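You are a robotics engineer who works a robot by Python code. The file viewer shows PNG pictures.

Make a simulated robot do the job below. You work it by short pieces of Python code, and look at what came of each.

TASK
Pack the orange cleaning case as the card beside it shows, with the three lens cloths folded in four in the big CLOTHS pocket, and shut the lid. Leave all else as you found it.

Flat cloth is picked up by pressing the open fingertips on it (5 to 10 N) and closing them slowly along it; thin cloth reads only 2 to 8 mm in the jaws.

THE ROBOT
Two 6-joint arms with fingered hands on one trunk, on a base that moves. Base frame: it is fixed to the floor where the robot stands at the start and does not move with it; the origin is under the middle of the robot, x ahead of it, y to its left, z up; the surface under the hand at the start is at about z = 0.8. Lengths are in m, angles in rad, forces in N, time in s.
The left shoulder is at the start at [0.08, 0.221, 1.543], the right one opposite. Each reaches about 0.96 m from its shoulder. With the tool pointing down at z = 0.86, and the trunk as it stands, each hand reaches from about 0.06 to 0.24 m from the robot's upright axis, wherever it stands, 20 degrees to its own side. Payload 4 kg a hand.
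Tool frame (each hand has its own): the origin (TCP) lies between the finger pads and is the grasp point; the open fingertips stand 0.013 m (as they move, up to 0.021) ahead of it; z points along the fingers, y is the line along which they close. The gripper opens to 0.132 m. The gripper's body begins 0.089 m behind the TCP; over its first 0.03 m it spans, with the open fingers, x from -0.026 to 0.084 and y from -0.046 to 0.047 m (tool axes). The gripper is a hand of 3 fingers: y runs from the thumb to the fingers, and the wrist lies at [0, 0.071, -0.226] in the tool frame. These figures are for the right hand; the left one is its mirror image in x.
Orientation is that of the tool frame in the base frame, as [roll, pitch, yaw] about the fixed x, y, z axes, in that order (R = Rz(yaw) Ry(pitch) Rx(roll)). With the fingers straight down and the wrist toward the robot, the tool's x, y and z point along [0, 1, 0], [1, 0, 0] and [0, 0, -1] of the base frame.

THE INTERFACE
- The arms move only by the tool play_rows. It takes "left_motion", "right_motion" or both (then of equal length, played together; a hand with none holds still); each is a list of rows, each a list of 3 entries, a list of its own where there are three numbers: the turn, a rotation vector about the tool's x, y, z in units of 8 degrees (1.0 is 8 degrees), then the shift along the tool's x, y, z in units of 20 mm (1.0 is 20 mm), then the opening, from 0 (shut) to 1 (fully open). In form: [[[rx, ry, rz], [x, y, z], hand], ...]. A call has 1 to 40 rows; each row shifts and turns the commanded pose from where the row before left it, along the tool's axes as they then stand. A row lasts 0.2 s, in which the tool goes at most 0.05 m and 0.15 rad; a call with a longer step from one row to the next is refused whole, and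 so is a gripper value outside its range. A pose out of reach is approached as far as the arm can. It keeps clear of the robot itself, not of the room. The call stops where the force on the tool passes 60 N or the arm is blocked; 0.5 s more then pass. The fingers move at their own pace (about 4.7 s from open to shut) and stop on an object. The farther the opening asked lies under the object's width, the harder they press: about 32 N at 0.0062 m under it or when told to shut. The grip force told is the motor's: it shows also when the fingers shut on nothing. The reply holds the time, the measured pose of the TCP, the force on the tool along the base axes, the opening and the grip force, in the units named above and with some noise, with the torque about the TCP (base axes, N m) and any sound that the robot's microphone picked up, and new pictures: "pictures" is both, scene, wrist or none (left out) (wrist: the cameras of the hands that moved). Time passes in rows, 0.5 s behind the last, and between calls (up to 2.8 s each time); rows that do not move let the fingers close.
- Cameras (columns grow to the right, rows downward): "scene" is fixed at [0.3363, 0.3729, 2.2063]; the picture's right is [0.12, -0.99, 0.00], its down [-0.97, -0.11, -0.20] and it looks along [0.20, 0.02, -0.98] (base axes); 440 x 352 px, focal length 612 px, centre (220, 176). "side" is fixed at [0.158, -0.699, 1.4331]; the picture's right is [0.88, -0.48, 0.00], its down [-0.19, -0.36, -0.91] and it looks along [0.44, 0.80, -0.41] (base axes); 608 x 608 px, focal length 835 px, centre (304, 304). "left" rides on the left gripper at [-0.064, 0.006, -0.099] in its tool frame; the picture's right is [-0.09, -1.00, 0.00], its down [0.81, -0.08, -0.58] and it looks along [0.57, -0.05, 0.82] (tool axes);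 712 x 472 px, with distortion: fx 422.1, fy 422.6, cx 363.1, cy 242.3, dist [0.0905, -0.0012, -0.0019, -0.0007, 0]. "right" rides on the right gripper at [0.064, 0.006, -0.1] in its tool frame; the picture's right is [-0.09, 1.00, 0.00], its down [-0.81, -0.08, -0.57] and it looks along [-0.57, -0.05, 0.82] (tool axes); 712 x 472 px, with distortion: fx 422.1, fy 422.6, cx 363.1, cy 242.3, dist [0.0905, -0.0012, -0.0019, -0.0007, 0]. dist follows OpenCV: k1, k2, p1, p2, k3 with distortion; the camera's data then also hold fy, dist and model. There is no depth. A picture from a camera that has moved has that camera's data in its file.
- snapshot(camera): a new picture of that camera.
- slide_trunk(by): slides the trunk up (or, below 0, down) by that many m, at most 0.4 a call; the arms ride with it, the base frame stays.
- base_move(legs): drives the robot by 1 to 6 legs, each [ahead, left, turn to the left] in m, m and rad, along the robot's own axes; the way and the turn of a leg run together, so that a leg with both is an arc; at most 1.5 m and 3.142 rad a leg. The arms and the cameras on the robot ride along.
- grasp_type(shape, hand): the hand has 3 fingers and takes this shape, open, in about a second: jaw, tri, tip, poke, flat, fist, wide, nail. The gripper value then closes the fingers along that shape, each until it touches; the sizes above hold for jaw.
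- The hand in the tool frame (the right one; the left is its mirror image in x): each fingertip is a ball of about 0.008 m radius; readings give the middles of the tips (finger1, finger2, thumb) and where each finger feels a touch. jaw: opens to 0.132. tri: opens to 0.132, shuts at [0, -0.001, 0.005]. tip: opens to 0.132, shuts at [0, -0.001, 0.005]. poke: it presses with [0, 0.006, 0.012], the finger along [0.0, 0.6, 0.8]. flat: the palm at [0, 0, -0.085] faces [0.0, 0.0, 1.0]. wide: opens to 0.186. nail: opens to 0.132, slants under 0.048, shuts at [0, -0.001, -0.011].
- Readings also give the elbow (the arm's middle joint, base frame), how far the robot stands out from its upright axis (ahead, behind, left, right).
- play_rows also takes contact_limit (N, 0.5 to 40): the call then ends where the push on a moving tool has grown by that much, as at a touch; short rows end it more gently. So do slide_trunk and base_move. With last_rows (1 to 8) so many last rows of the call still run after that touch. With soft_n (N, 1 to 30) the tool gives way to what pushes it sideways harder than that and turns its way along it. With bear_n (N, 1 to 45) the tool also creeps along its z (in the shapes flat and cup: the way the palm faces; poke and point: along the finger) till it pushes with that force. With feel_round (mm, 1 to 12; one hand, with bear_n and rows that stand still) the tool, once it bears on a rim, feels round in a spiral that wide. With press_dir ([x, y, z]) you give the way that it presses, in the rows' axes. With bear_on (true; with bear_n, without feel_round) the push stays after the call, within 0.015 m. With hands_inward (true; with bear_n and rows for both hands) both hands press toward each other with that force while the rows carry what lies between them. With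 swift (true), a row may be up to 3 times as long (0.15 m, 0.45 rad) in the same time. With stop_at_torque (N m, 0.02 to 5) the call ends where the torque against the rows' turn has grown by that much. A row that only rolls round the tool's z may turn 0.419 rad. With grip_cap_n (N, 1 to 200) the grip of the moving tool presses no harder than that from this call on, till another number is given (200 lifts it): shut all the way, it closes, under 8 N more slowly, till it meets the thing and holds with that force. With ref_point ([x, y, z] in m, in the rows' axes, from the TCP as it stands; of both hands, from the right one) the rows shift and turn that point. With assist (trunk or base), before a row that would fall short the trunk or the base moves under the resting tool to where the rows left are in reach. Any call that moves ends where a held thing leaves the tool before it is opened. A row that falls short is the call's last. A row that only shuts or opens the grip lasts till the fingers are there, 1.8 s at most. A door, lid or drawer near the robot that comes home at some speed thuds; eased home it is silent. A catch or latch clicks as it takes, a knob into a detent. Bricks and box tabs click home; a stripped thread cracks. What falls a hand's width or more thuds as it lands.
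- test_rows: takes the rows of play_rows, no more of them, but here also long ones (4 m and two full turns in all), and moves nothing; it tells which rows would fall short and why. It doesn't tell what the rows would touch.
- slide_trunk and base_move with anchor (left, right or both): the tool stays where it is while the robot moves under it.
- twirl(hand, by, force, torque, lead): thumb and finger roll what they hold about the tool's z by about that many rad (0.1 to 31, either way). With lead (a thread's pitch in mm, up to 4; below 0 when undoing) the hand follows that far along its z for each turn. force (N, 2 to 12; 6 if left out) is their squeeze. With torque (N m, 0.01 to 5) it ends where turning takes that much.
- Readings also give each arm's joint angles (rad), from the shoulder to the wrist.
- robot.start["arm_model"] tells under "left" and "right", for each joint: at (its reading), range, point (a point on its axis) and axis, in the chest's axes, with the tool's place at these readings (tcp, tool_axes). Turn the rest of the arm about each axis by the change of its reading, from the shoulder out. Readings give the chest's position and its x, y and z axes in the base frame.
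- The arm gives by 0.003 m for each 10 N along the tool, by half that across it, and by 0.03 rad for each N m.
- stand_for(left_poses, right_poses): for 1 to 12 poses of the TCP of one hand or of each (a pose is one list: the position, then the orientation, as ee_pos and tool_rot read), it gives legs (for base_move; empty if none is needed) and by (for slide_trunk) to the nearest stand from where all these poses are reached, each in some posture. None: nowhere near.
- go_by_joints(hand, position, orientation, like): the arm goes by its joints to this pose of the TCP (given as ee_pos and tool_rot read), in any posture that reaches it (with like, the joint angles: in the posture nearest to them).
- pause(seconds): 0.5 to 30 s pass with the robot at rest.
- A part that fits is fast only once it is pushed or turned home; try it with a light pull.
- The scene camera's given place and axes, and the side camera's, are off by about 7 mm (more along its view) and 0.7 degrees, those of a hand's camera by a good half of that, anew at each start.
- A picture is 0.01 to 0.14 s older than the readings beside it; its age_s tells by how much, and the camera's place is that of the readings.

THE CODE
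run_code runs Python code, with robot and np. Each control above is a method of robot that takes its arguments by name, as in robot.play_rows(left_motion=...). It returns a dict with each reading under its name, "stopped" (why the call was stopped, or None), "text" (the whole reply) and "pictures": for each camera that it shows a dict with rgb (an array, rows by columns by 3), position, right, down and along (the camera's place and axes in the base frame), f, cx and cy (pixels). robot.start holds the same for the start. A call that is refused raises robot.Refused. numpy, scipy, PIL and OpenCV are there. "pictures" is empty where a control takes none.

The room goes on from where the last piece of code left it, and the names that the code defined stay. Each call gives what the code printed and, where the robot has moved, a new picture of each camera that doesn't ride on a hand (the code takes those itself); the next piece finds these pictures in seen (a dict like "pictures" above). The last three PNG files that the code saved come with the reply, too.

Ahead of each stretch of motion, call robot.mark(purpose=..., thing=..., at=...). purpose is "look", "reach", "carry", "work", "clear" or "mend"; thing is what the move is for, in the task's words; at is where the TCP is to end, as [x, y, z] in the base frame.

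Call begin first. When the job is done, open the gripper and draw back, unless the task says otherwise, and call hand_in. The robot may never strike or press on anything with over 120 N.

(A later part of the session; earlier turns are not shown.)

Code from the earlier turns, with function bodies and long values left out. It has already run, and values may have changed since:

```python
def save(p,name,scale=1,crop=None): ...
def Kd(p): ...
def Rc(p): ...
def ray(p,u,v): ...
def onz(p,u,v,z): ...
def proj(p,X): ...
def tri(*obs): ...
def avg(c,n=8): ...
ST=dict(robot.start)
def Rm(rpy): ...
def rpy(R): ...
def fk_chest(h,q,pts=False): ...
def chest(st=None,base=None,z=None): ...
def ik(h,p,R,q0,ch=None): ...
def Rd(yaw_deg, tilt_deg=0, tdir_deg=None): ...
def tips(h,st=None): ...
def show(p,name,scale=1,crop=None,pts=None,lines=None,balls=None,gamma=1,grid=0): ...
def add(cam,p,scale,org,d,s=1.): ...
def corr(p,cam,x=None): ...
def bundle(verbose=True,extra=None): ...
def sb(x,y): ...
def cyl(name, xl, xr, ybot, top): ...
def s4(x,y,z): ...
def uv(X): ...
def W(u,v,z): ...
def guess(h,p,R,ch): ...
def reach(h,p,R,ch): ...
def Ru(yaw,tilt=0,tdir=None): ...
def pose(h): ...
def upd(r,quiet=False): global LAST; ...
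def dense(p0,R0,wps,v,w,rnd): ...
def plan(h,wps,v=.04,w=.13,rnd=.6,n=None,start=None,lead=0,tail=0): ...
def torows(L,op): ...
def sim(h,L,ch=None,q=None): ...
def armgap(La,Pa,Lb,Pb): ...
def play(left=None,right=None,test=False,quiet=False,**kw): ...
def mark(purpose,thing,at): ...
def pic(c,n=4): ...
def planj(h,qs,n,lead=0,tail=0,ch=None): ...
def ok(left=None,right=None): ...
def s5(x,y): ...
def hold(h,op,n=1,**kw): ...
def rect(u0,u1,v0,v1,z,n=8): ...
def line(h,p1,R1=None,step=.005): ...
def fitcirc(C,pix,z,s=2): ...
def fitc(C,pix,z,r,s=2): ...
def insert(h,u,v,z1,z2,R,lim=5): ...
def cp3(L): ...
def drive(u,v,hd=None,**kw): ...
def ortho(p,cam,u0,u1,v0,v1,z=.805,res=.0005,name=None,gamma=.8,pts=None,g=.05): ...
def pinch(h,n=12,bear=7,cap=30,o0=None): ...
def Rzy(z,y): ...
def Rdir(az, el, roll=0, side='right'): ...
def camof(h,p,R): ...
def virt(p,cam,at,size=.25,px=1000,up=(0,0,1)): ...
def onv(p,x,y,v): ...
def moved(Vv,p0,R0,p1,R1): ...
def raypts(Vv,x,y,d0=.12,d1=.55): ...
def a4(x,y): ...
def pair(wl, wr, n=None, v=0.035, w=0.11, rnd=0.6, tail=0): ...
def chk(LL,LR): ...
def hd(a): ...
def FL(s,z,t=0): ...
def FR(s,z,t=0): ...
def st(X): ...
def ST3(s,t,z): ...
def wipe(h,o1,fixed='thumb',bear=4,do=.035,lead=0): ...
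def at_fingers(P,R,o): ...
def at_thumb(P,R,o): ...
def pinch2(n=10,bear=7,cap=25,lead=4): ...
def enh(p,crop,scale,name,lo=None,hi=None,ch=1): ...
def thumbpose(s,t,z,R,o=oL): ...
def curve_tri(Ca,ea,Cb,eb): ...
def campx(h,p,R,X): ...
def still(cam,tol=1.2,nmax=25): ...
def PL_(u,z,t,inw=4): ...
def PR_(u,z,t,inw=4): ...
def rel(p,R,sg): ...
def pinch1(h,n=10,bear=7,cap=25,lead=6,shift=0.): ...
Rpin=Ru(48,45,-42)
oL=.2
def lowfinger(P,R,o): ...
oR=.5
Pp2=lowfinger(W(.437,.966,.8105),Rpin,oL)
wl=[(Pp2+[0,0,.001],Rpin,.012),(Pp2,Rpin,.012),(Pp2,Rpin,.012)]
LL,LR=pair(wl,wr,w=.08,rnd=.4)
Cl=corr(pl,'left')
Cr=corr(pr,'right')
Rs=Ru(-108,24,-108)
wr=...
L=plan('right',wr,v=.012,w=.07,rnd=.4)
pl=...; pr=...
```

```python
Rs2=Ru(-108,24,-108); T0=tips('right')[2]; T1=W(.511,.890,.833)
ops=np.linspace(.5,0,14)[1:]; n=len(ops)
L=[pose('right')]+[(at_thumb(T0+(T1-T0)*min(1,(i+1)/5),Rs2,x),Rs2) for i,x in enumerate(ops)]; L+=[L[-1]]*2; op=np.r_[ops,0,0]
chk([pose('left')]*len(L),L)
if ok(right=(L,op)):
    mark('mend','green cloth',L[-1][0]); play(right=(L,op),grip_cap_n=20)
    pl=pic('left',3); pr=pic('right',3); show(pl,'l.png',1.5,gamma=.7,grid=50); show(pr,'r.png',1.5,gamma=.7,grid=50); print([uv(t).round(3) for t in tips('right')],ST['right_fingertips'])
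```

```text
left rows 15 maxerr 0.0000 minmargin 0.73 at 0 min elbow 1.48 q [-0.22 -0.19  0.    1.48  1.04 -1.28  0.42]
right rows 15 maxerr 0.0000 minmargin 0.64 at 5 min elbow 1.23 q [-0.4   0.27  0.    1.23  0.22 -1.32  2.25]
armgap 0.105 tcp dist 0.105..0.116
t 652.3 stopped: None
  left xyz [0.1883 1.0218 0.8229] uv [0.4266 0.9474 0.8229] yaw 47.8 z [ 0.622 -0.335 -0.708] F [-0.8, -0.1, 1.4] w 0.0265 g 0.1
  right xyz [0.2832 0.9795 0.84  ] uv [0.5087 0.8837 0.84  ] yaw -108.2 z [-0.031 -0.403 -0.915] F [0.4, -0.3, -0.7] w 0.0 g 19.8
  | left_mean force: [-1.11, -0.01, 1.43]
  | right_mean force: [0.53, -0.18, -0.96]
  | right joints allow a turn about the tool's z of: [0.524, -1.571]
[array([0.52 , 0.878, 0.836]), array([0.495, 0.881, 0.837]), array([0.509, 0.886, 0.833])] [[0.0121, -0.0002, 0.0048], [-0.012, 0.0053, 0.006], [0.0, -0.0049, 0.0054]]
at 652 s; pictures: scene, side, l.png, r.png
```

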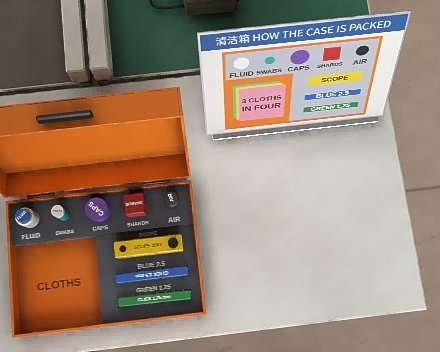

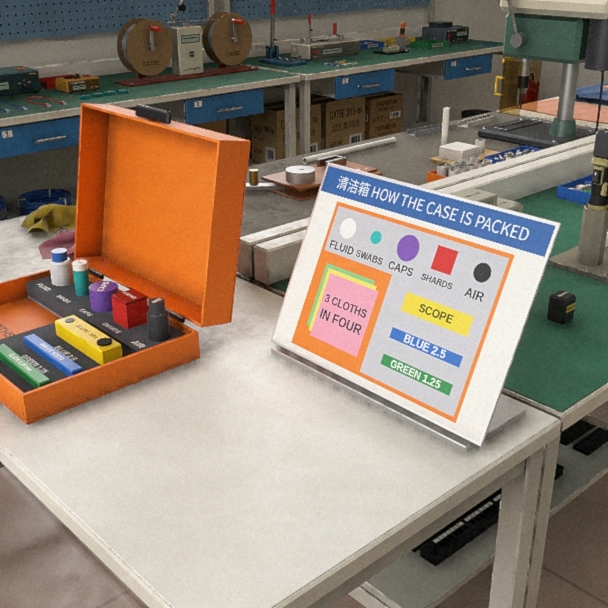

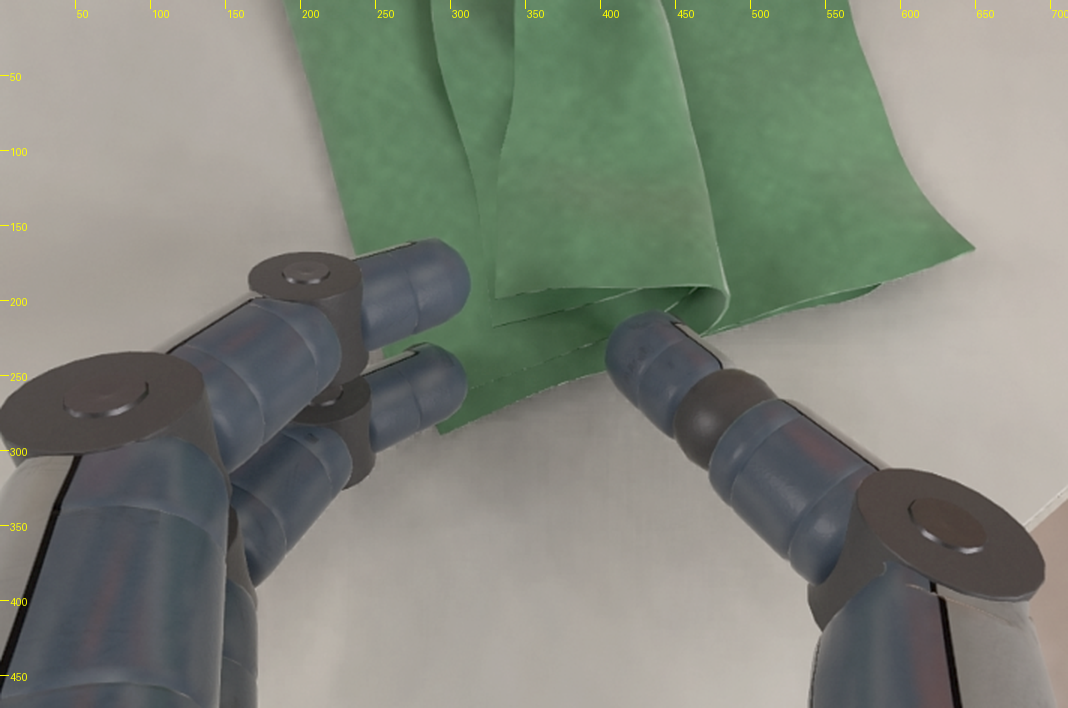

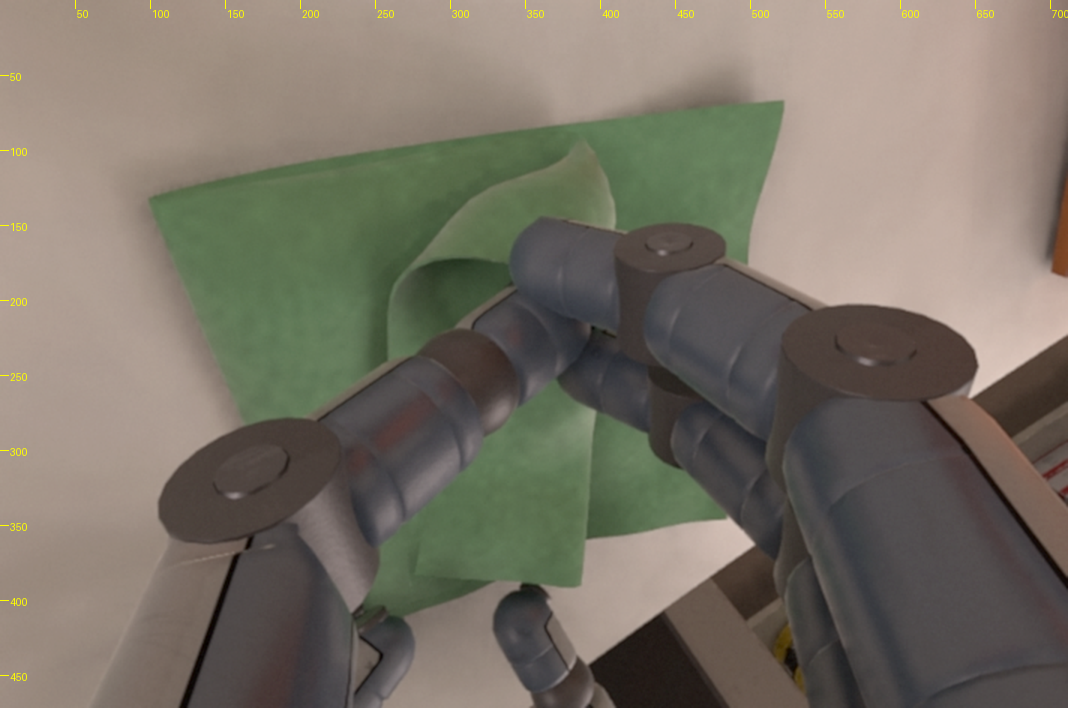

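```python
Rb=Ru(-113,6,-113); d=W(*hd(-113),0); S=W(.471,.911,.8285)
wr=[(S+W(.012,-.004,.016),Ru(-110,12,-110)),(S+[0,0,.001],Rb),(S+d*.02,Rb),(S+d*.075+[0,0,-.002],Rb)]
L=plan('right',wr,v=.014,w=.07,rnd=.4); chk([pose('left')]*len(L),L); print([uv(p).round(3) for p,R in L])
if ok(right=L):
    mark('mend','green cloth',L[-1][0]); play(right=L)
    pl=pic('left',3); pr=pic('right',3); show(pl,'l.png',1.5,gamma=.7,grid=50); show(pr,'r.png',1.5,gamma=.7,grid=50); print([uv(t).round(3) for t in tips('right')])
```

```text
left rows 12 maxerr 0.0000 minmargin 0.73 at 0 min elbow 1.48 q [-0.22 -0.19  0.    1.48  1.04 -1.28  0.42]
right rows 12 maxerr 0.0000 minmargin 0.69 at 0 min elbow 1.23 q [-0.21 -0.07  0.    1.59  0.51 -1.2   2.08]
armgap 0.06 tcp dist 0.060..0.107
[array([0.509, 0.884, 0.84 ]), array([0.507, 0.886, 0.84 ]), array([0.499, 0.893, 0.842]), array([0.49 , 0.9  , 0.843]), array([0.482, 0.907, 0.843]), array([0.475, 0.91 , 0.835]), array([0.469, 0.906, 0.829]), array([0.464, 0.894, 0.829]), array([0.458, 0.881, 0.828]), array([0.453, 0.869, 0.828]), array([0.448, 0.856, 0.827]), array([0.443, 0.845, 0.827]), array([0.442, 0.842, 0.826])]
t 655.2 stopped: None
  left xyz [0.1883 1.0215 0.8229] uv [0.4265 0.9471 0.8229] yaw 47.8 z [ 0.622 -0.335 -0.708] F [-0.9, 0.0, 1.3] w 0.0266 g 0.1
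  right xyz [0.2282 0.9228 0.8272] uv [0.4417 0.8417 0.8272] yaw -112.9 z [-0.017 -0.105 -0.994] F [0.3, 0.0, -0.1] w 0.0 g 20.2
  | right joints allow a turn about the tool's z of: [0.698, -1.396]
[array([0.453, 0.837, 0.822]), array([0.428, 0.841, 0.822]), array([0.442, 0.844, 0.823])]
at 655 s; pictures: scene, side, l.png, r.png
```

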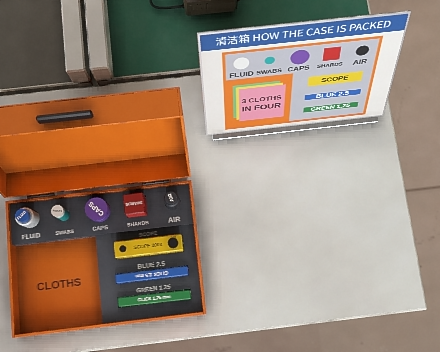

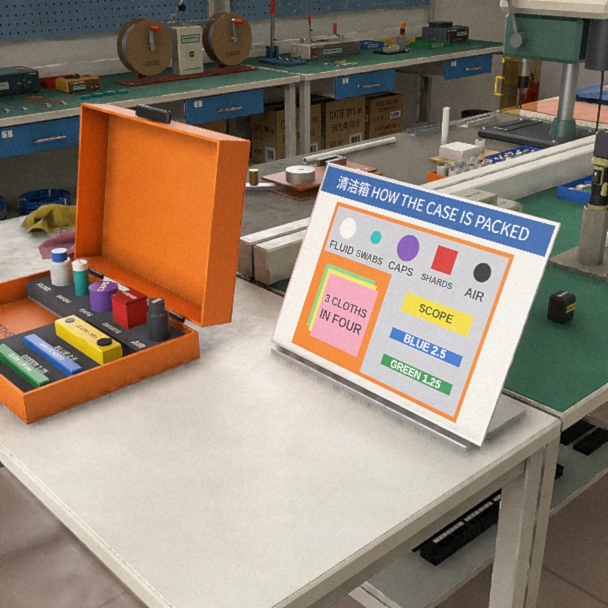

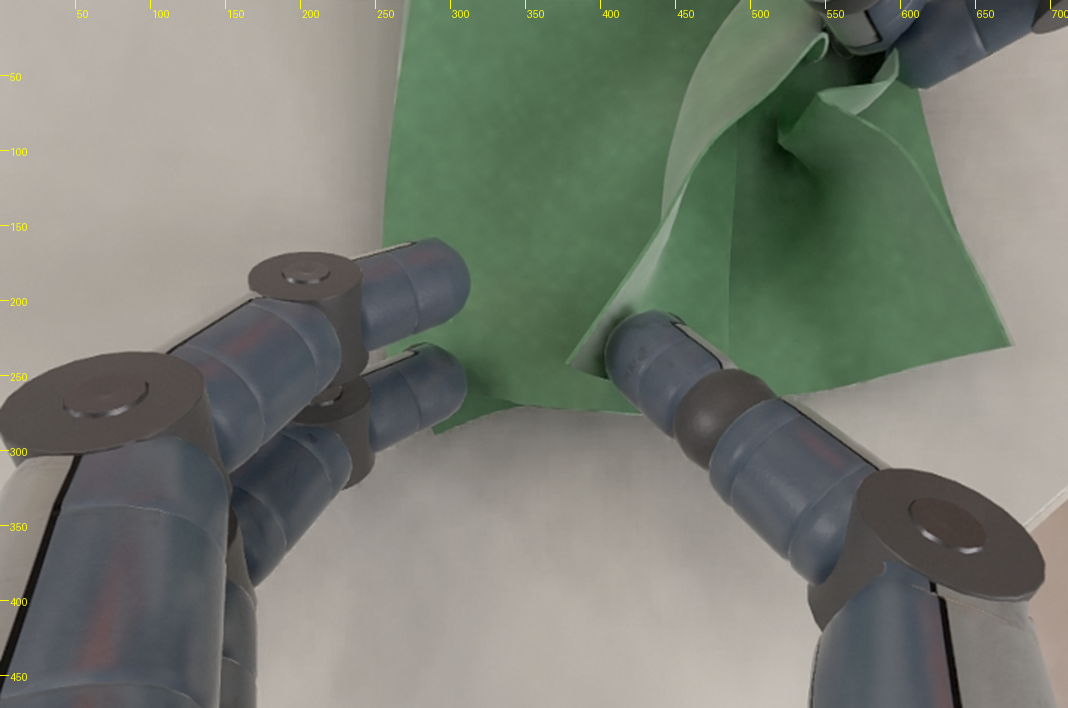

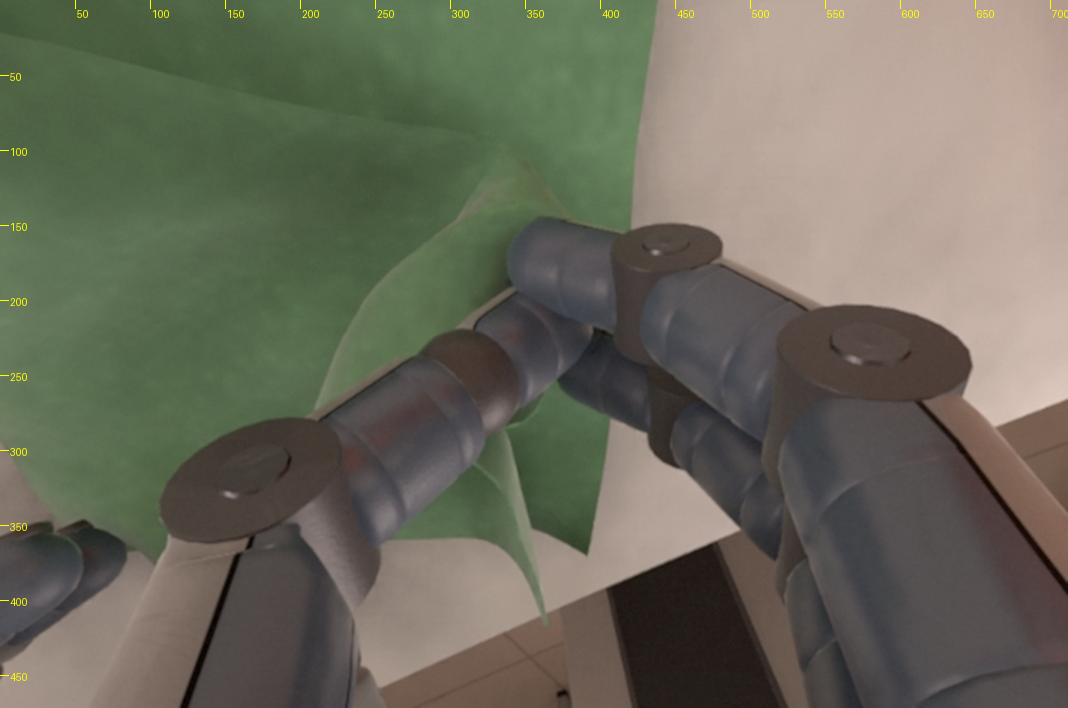

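```python
L=plan('right',[(W(.441,.838,.845),Rb),(W(.46,.86,.905),Ru(-105,0))],v=.025); chk([pose('left')]*len(L),L); op=np.minimum(.3,np.arange(len(L)-1)*.08)
if ok(right=(L,op)):
    mark('mend','green cloth',L[-1][0]); play(right=(L,op))
    pl=pic('left',3); pr=pic('right',3); show(pl,'l.png',1.5,gamma=.7,grid=50); show(pr,'r.png',1.5,gamma=.7,grid=50); ortho(pr,'right',.34,.58,.77,1.02,z=.81,res=.00028,g=.02,name='o.png')
```

```text
left rows 6 maxerr 0.0000 minmargin 0.73 at 2 min elbow 1.48 q [-0.22 -0.19  0.    1.48  1.04 -1.28  0.42]
right rows 6 maxerr 0.0000 minmargin 0.59 at 6 min elbow 1.59 q [-0.18 -0.03  0.    1.77  0.63 -1.42  2.02]
armgap 0.107 tcp dist 0.107..0.124
t 657.0 stopped: None
  left xyz [0.1884 1.0216 0.8228] uv [0.4266 0.9472 0.8228] yaw 47.8 z [ 0.622 -0.335 -0.708] F [-0.8, -0.2, 1.1] w 0.0267 g 0.0
  right xyz [0.2416 0.9444 0.9041] uv [0.4599 0.8595 0.9041] yaw -105.0 z [-0.002 -0.004 -1.   ] F [0.7, -1.1, -0.3] w 0.039 g 0.0
  | right joints allow a turn about the tool's z of: [0.873, -0.873]
at 657 s; pictures: scene, side, l.png, r.png, o.png
```

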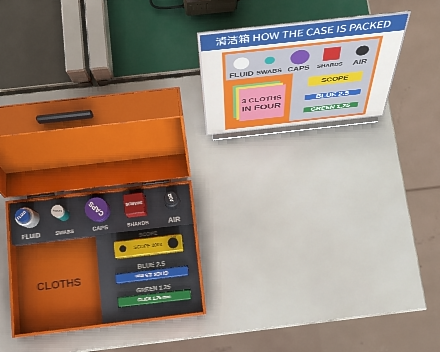

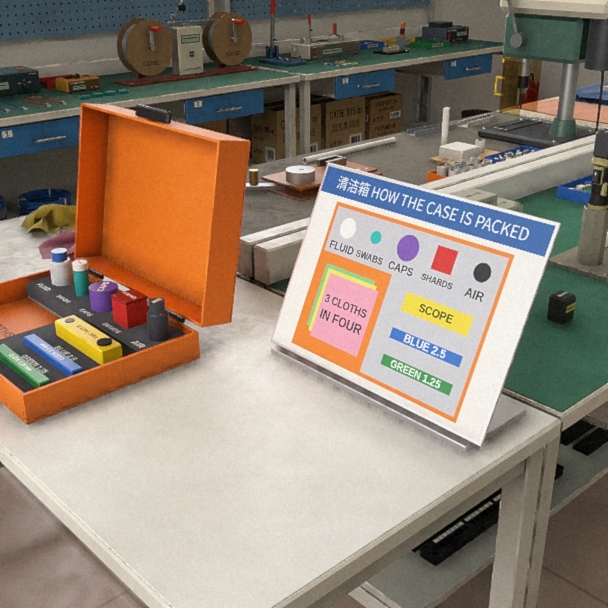

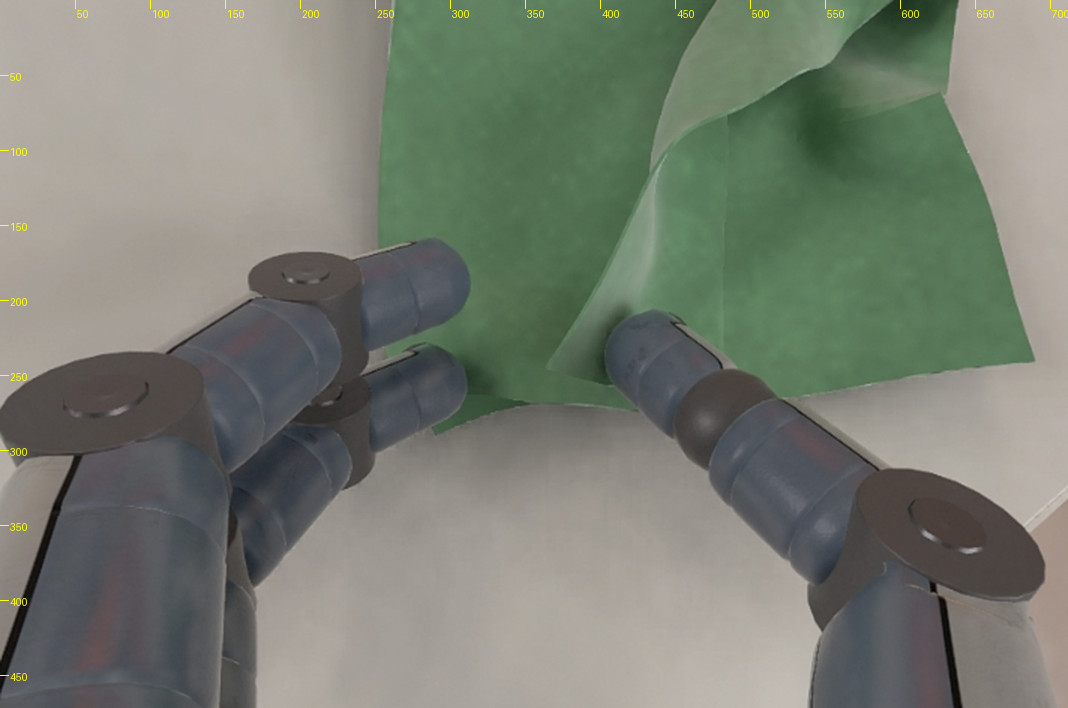

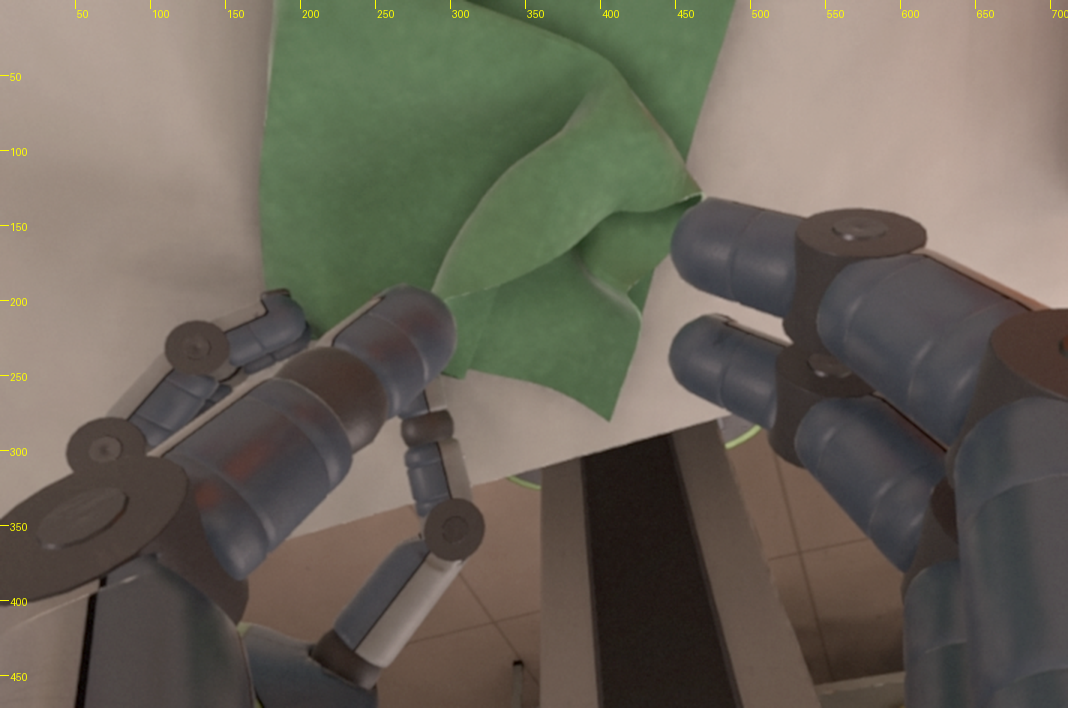

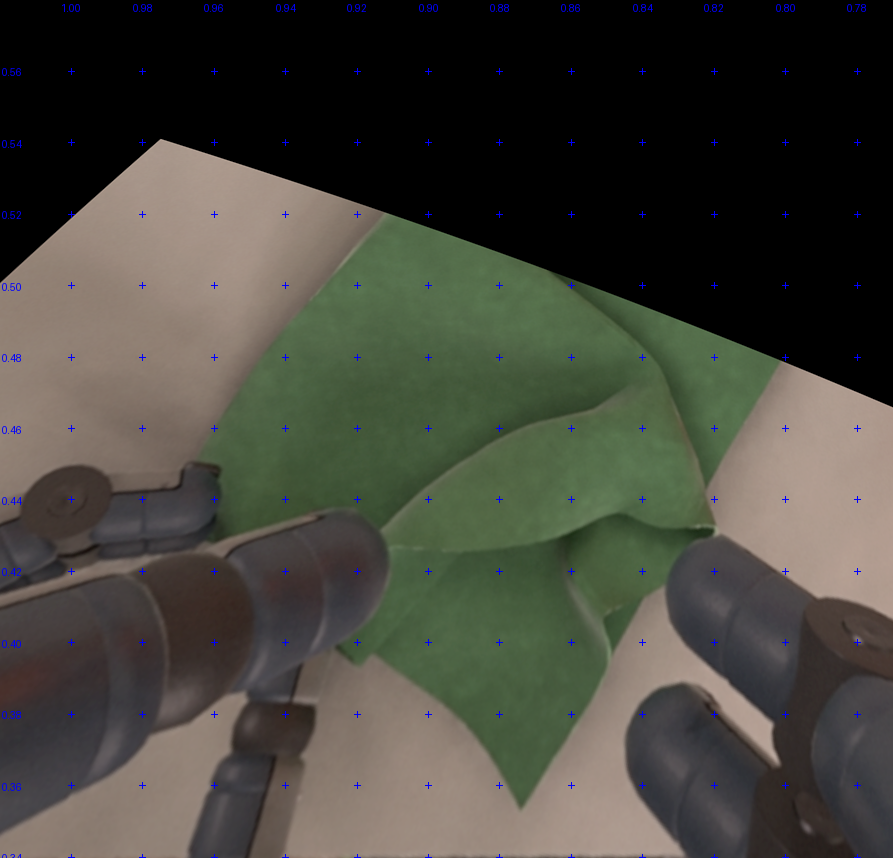

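```python
pL,RL=pose('left')
L=plan('left',[(pL+W(-.012,.012,.02),RL),(W(.43,1.0,.915),Ru(45,62,-48))],v=.025); chk(L,[pose('right')]*len(L))
if ok(L):
    mark('clear','green cloth',L[-1][0]); play(L)
    pl=pic('left',4); pr=pic('right',4); show(pl,'l.png',1.5,gamma=.7,grid=50); show(pr,'r.png',1.5,gamma=.7,grid=50); ortho(pl,'left',.34,.58,.75,1.0,z=.81,res=.00028,g=.02,name='o.png')
```

```text
left rows 7 maxerr 0.0000 minmargin 0.38 at 7 min elbow 1.48 q [ 0.11 -0.25  0.    1.64  1.22 -1.63  0.15]
right rows 7 maxerr 0.0000 minmargin 0.59 at 0 min elbow 1.76 q [-0.18 -0.03  0.    1.76  0.62 -1.42  2.02]
armgap 0.124 tcp dist 0.124..0.144
t 658.8 stopped: None
  left xyz [0.179  1.074  0.9145] uv [0.43   1.0003 0.9145] yaw 43.6 z [ 0.731 -0.495 -0.471] F [-0.4, -0.6, -0.8] w 0.0264 g 0.0
  right xyz [0.2415 0.9447 0.9046] uv [0.4599 0.8598 0.9046] yaw -104.9 z [-0.002 -0.004 -1.   ] F [0.1, -0.8, -1.0] w 0.0393 g 0.1
  | left joints allow a turn about the tool's z of: [3.142, -2.269]
at 659 s; pictures: scene, side, l.png, r.png, o.png
```

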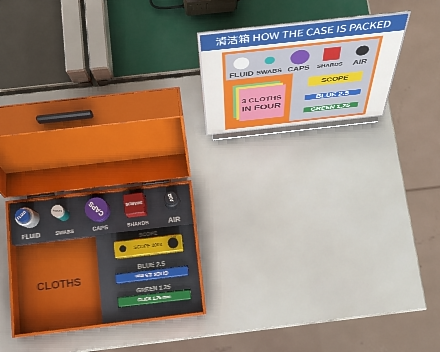

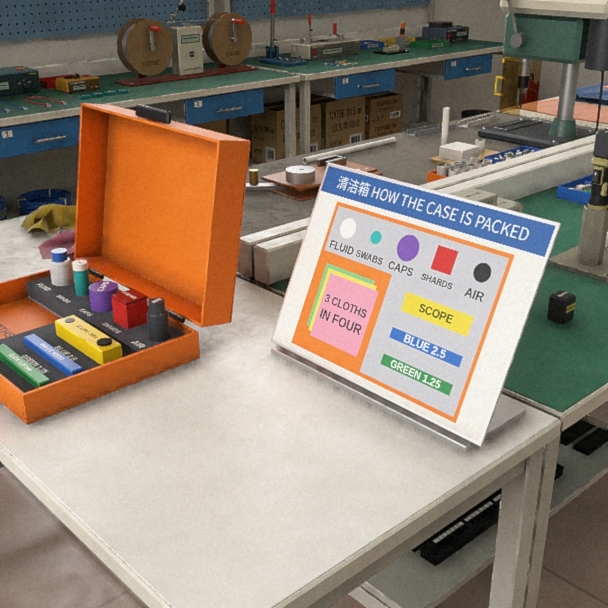

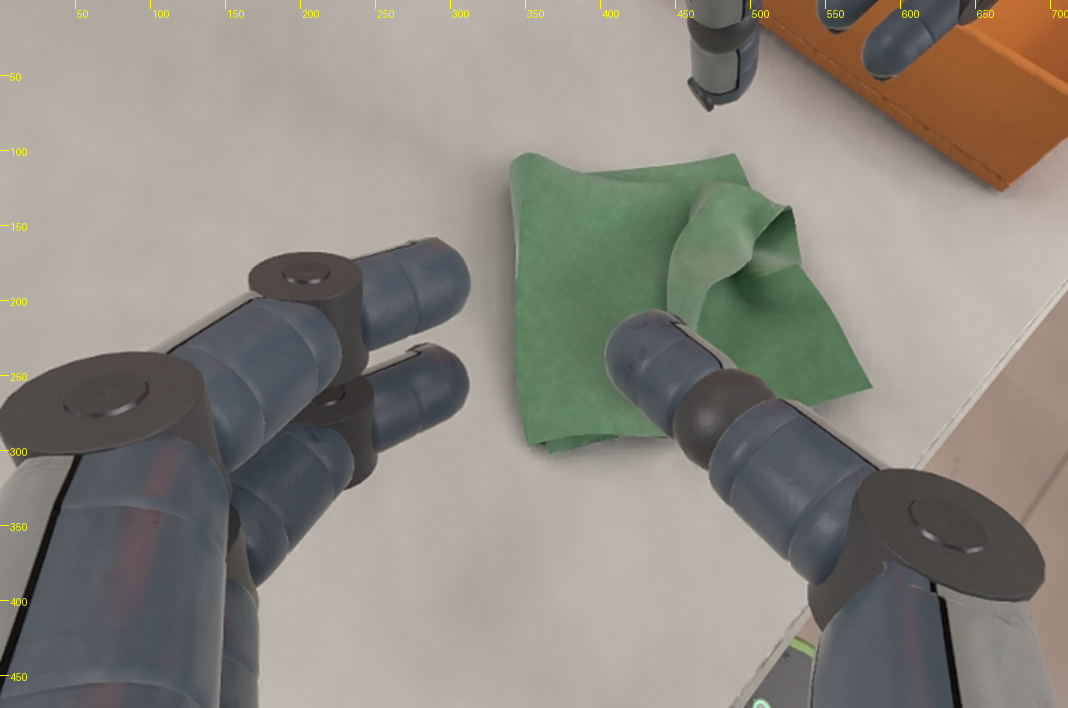

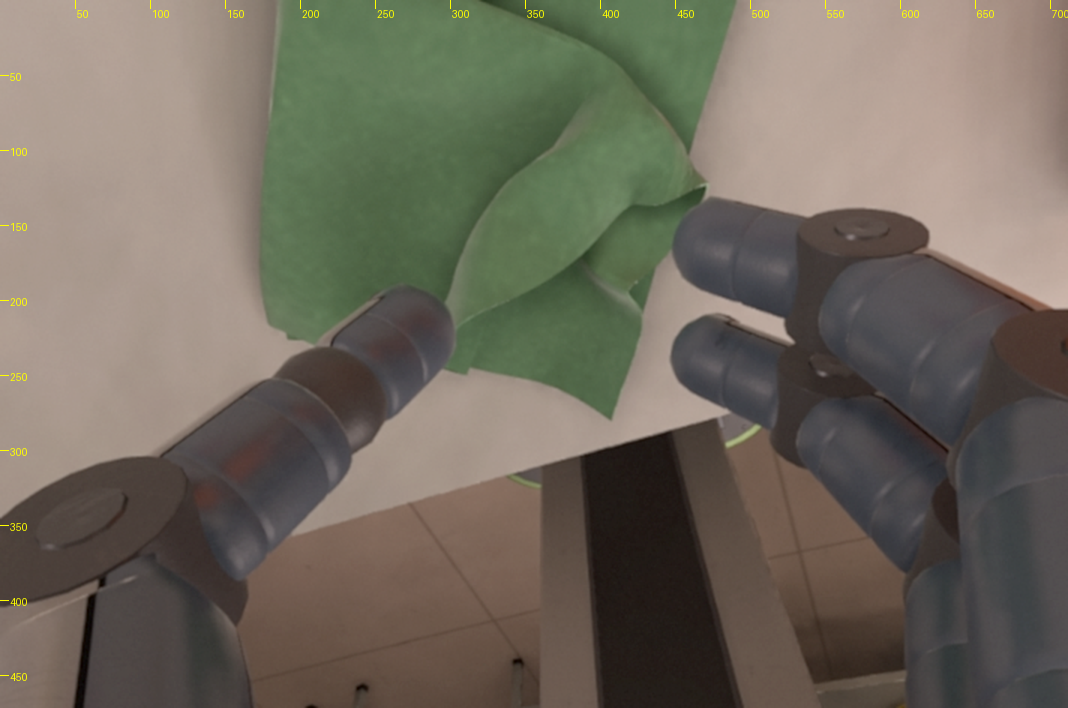

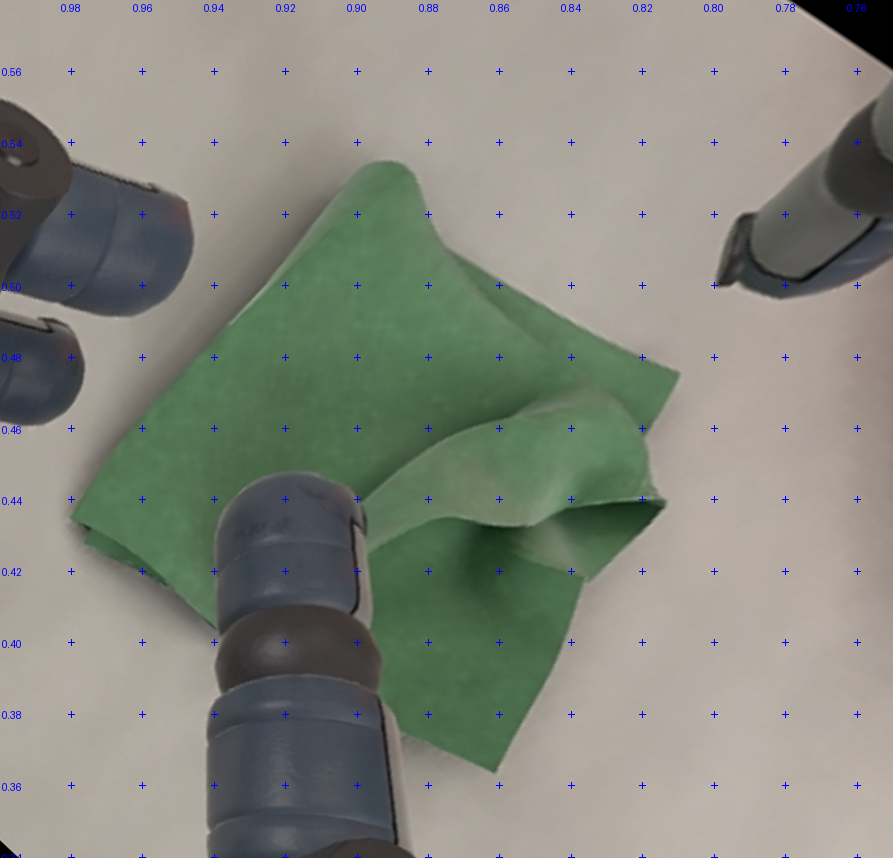

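```python
Rs=Ru(-128,20,-128); oR=.45
wl=[(W(.425,1.035,.915),Ru(42,64,-52)),(W(.415,1.065,.905),Ru(38,66,-56))]
wr=[(at_thumb(W(.47,.925,.885),Ru(-116,8,-116),oR),Ru(-116,8,-116)),(at_thumb(W(.462,.958,.85),Rs,oR),Rs)]
LL,LR=pair(wl,wr,v=.025,w=.1); chk(LL,LR); n=len(LL)-1
a=(LL,np.linspace(.2,.5,n+1)[1:]); b=(LR,np.linspace(.3,oR,n+1)[1:])
if ok(a,b):
    mark('mend','green cloth',LR[-1][0]); play(a,b)
    pl=pic('left',4); pr=pic('right',4); show(pl,'l.png',3.5,crop=(270,0,570,260),gamma=.7,grid=20); show(pr,'r.png',1.5,gamma=.7,grid=50)
```

```text
left rows 8 maxerr 0.0000 minmargin 0.03 at 8 min elbow 1.48 q [ 0.37 -0.16  0.    1.48  1.15 -1.98 -0.08]
right rows 8 maxerr 0.0000 minmargin 0.25 at 8 min elbow 1.51 q [-0.52  0.12  0.    1.51  0.13 -1.31  2.75]
armgap 0.126 tcp dist 0.142..0.147
t 660.9 stopped: None
  left xyz [0.149  1.1335 0.9048] uv [0.4151 1.0652 0.9048] yaw 35.9 z [ 0.682 -0.611 -0.403] F [-0.2, -0.9, -1.0] w 0.0655 g 0.0
  right xyz [0.2063 1.0093 0.867 ] uv [0.4411 0.931  0.867 ] yaw -128.2 z [-0.139 -0.307 -0.942] F [0.1, -0.4, -0.7] w 0.0592 g 0.1
  | left joints allow a turn about the tool's z of: [2.793, -2.094]
  | right joints allow a turn about the tool's z of: [0.175, -1.396]
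at 661 s; pictures: scene, side, l.png, r.png
```

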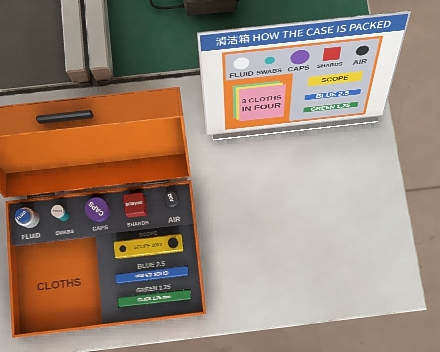

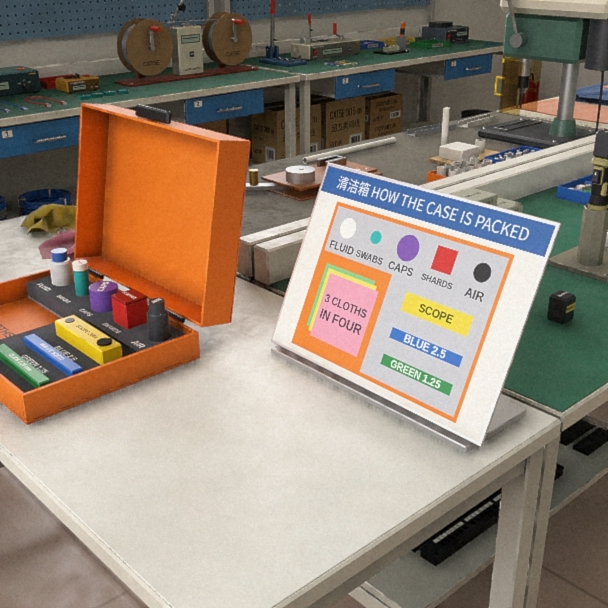

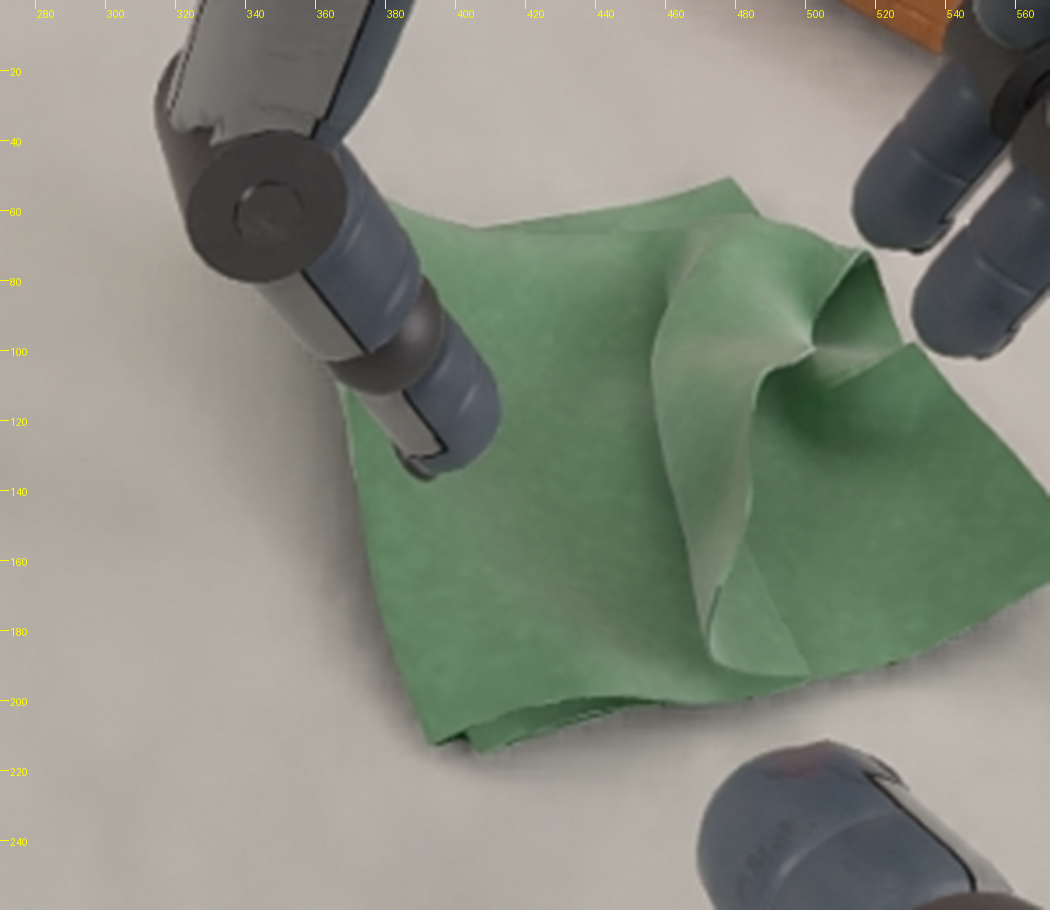

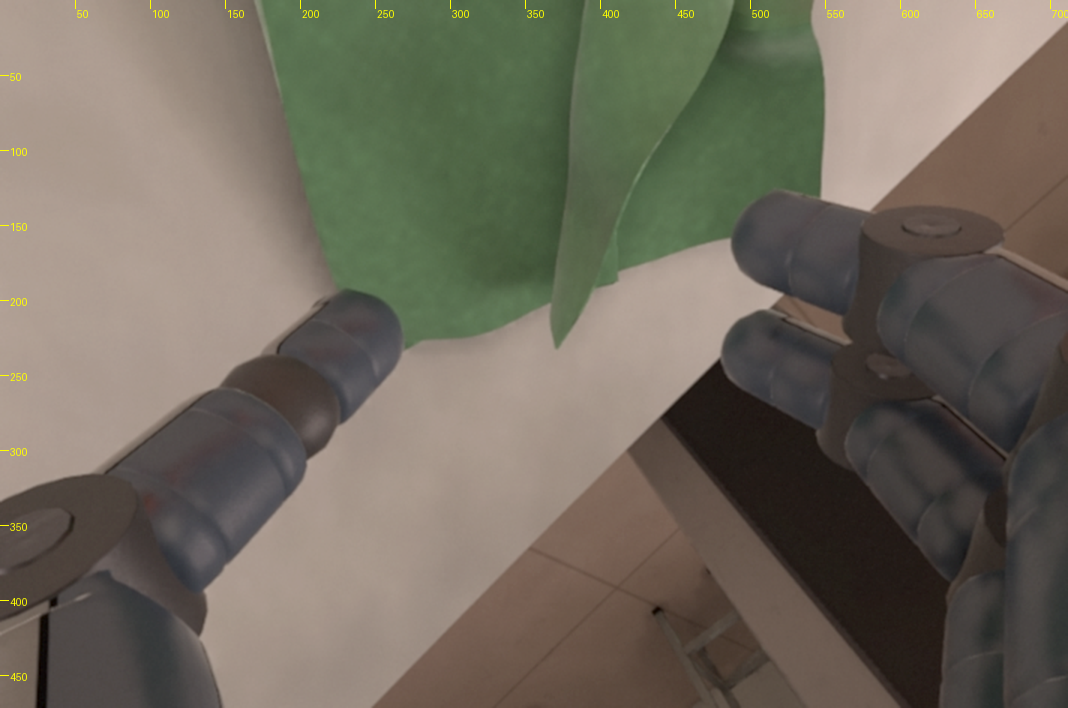

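```python
Cl=corr(pl,'left'); Cr=corr(pr,'right')
for n,a,b in [('corner',(475,167),(371,232)),('base',(501,193),(412,187))]:
    X,e=tri((Cl,*a),(Cr,*b)); print(n,uv(X).round(3),e)
for X,e in curve_tri(Cr,[(400,185),(412,150),(430,108),(460,72),(480,30)],Cl,[(475,167),(482,152),(485,130),(486,110),(492,104),(502,100)]): print('hem',uv(X).round(3),e)
for px in [(394,212),(479,51),(530,98)]: print(uv(onz(Cl,*px,.81)).round(3))
ortho(pl,'left',.34,.58,.75,1.0,z=.81,res=.00028,g=.02,name='o.png')
```

```text
corner [0.413 0.941 0.833] [0.0008, 0.0008]
base [0.393 0.919 0.806] [0.001, 0.001]
hem [0.423 0.92  0.842] [0.0, 0.0]
hem [0.429 0.909 0.841] [0.0, 0.0]
hem [0.431 0.896 0.836] [0.0, 0.0]
hem [0.43  0.881 0.832] [0.0, 0.0]
hem [0.431 0.867 0.824] [0.001, 0.001]
[0.435 0.983 0.81 ]
[0.475 0.814 0.81 ]
[0.42  0.831 0.81 ]
at 661 s; pictures: o.png
```

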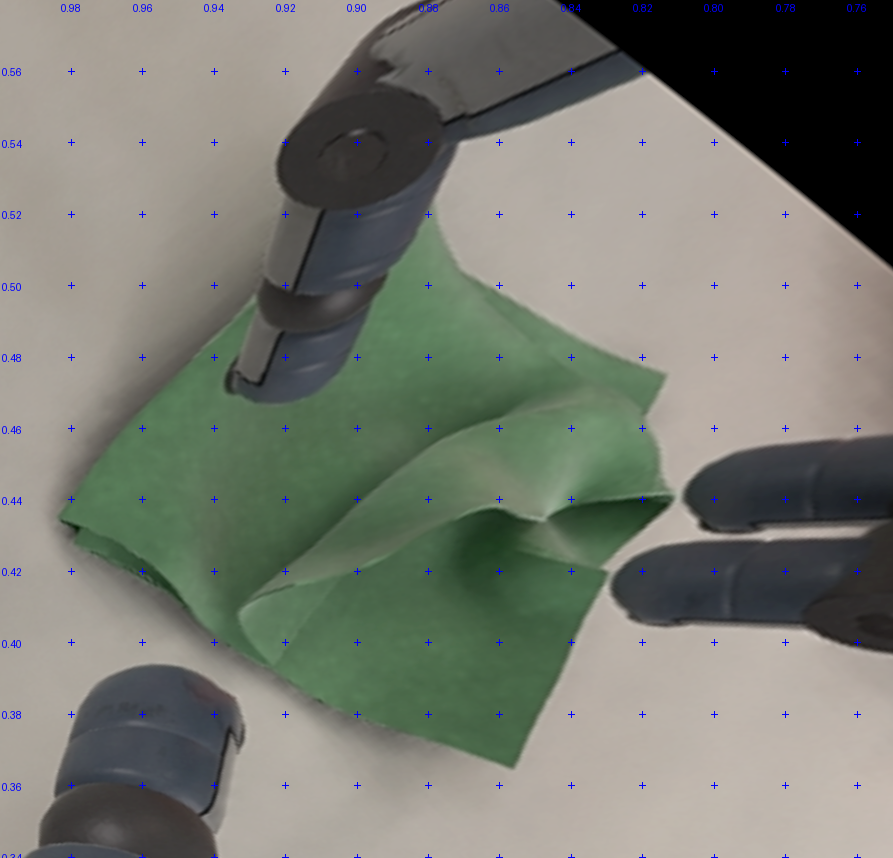

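```python
d=W(*hd(-128),0); S=W(.442,.956,.828)
wr=[(at_thumb(S,Rs,oR),Rs),(at_thumb(S+d*.05+[0,0,.002],Rs,oR),Rs),(at_thumb(S+d*.09,Rs,oR),Rs),(at_thumb(S+d*.092+[0,0,.035],Ru(-122,12,-122),oR),Ru(-122,12,-122))]
L=plan('right',wr,v=.018,rnd=.4); chk([pose('left')]*len(L),L)
if ok(right=L):
    mark('mend','green cloth',L[-1][0]); play(right=L)
    pl=pic('left',4); pr=pic('right',4); show(pl,'l.png',3.2,crop=(300,0,640,260),gamma=.7,grid=20); show(pr,'r.png',1.5,gamma=.7,grid=50); ortho(pl,'left',.34,.58,.75,1.0,z=.81,res=.00028,g=.02,name='o.png')
```

```text
left rows 11 maxerr 0.0000 minmargin 0.04 at 0 min elbow 1.48 q [ 0.37 -0.16  0.    1.48  1.15 -1.97 -0.08]
right rows 11 maxerr 0.0000 minmargin 0.24 at 3 min elbow 1.51 q [-0.37 -0.23  0.    1.9   0.3  -1.28  2.48]
armgap 0.121 tcp dist 0.142..0.221
t 663.5 stopped: None
  left xyz [0.1492 1.1333 0.9048] uv [0.4152 1.065  0.9048] yaw 35.9 z [ 0.682 -0.611 -0.403] F [-0.3, -1.0, -0.7] w 0.0655 g 0.1
  right xyz [0.1519 0.9144 0.8753] uv [0.3656 0.8518 0.8753] yaw -122.3 z [-0.065 -0.201 -0.977] F [0.5, 0.1, -1.5] w 0.0592 g 0.1
  | right joints allow a turn about the tool's z of: [0.349, -1.222]
at 664 s; pictures: scene, side, l.png, r.png, o.png
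```

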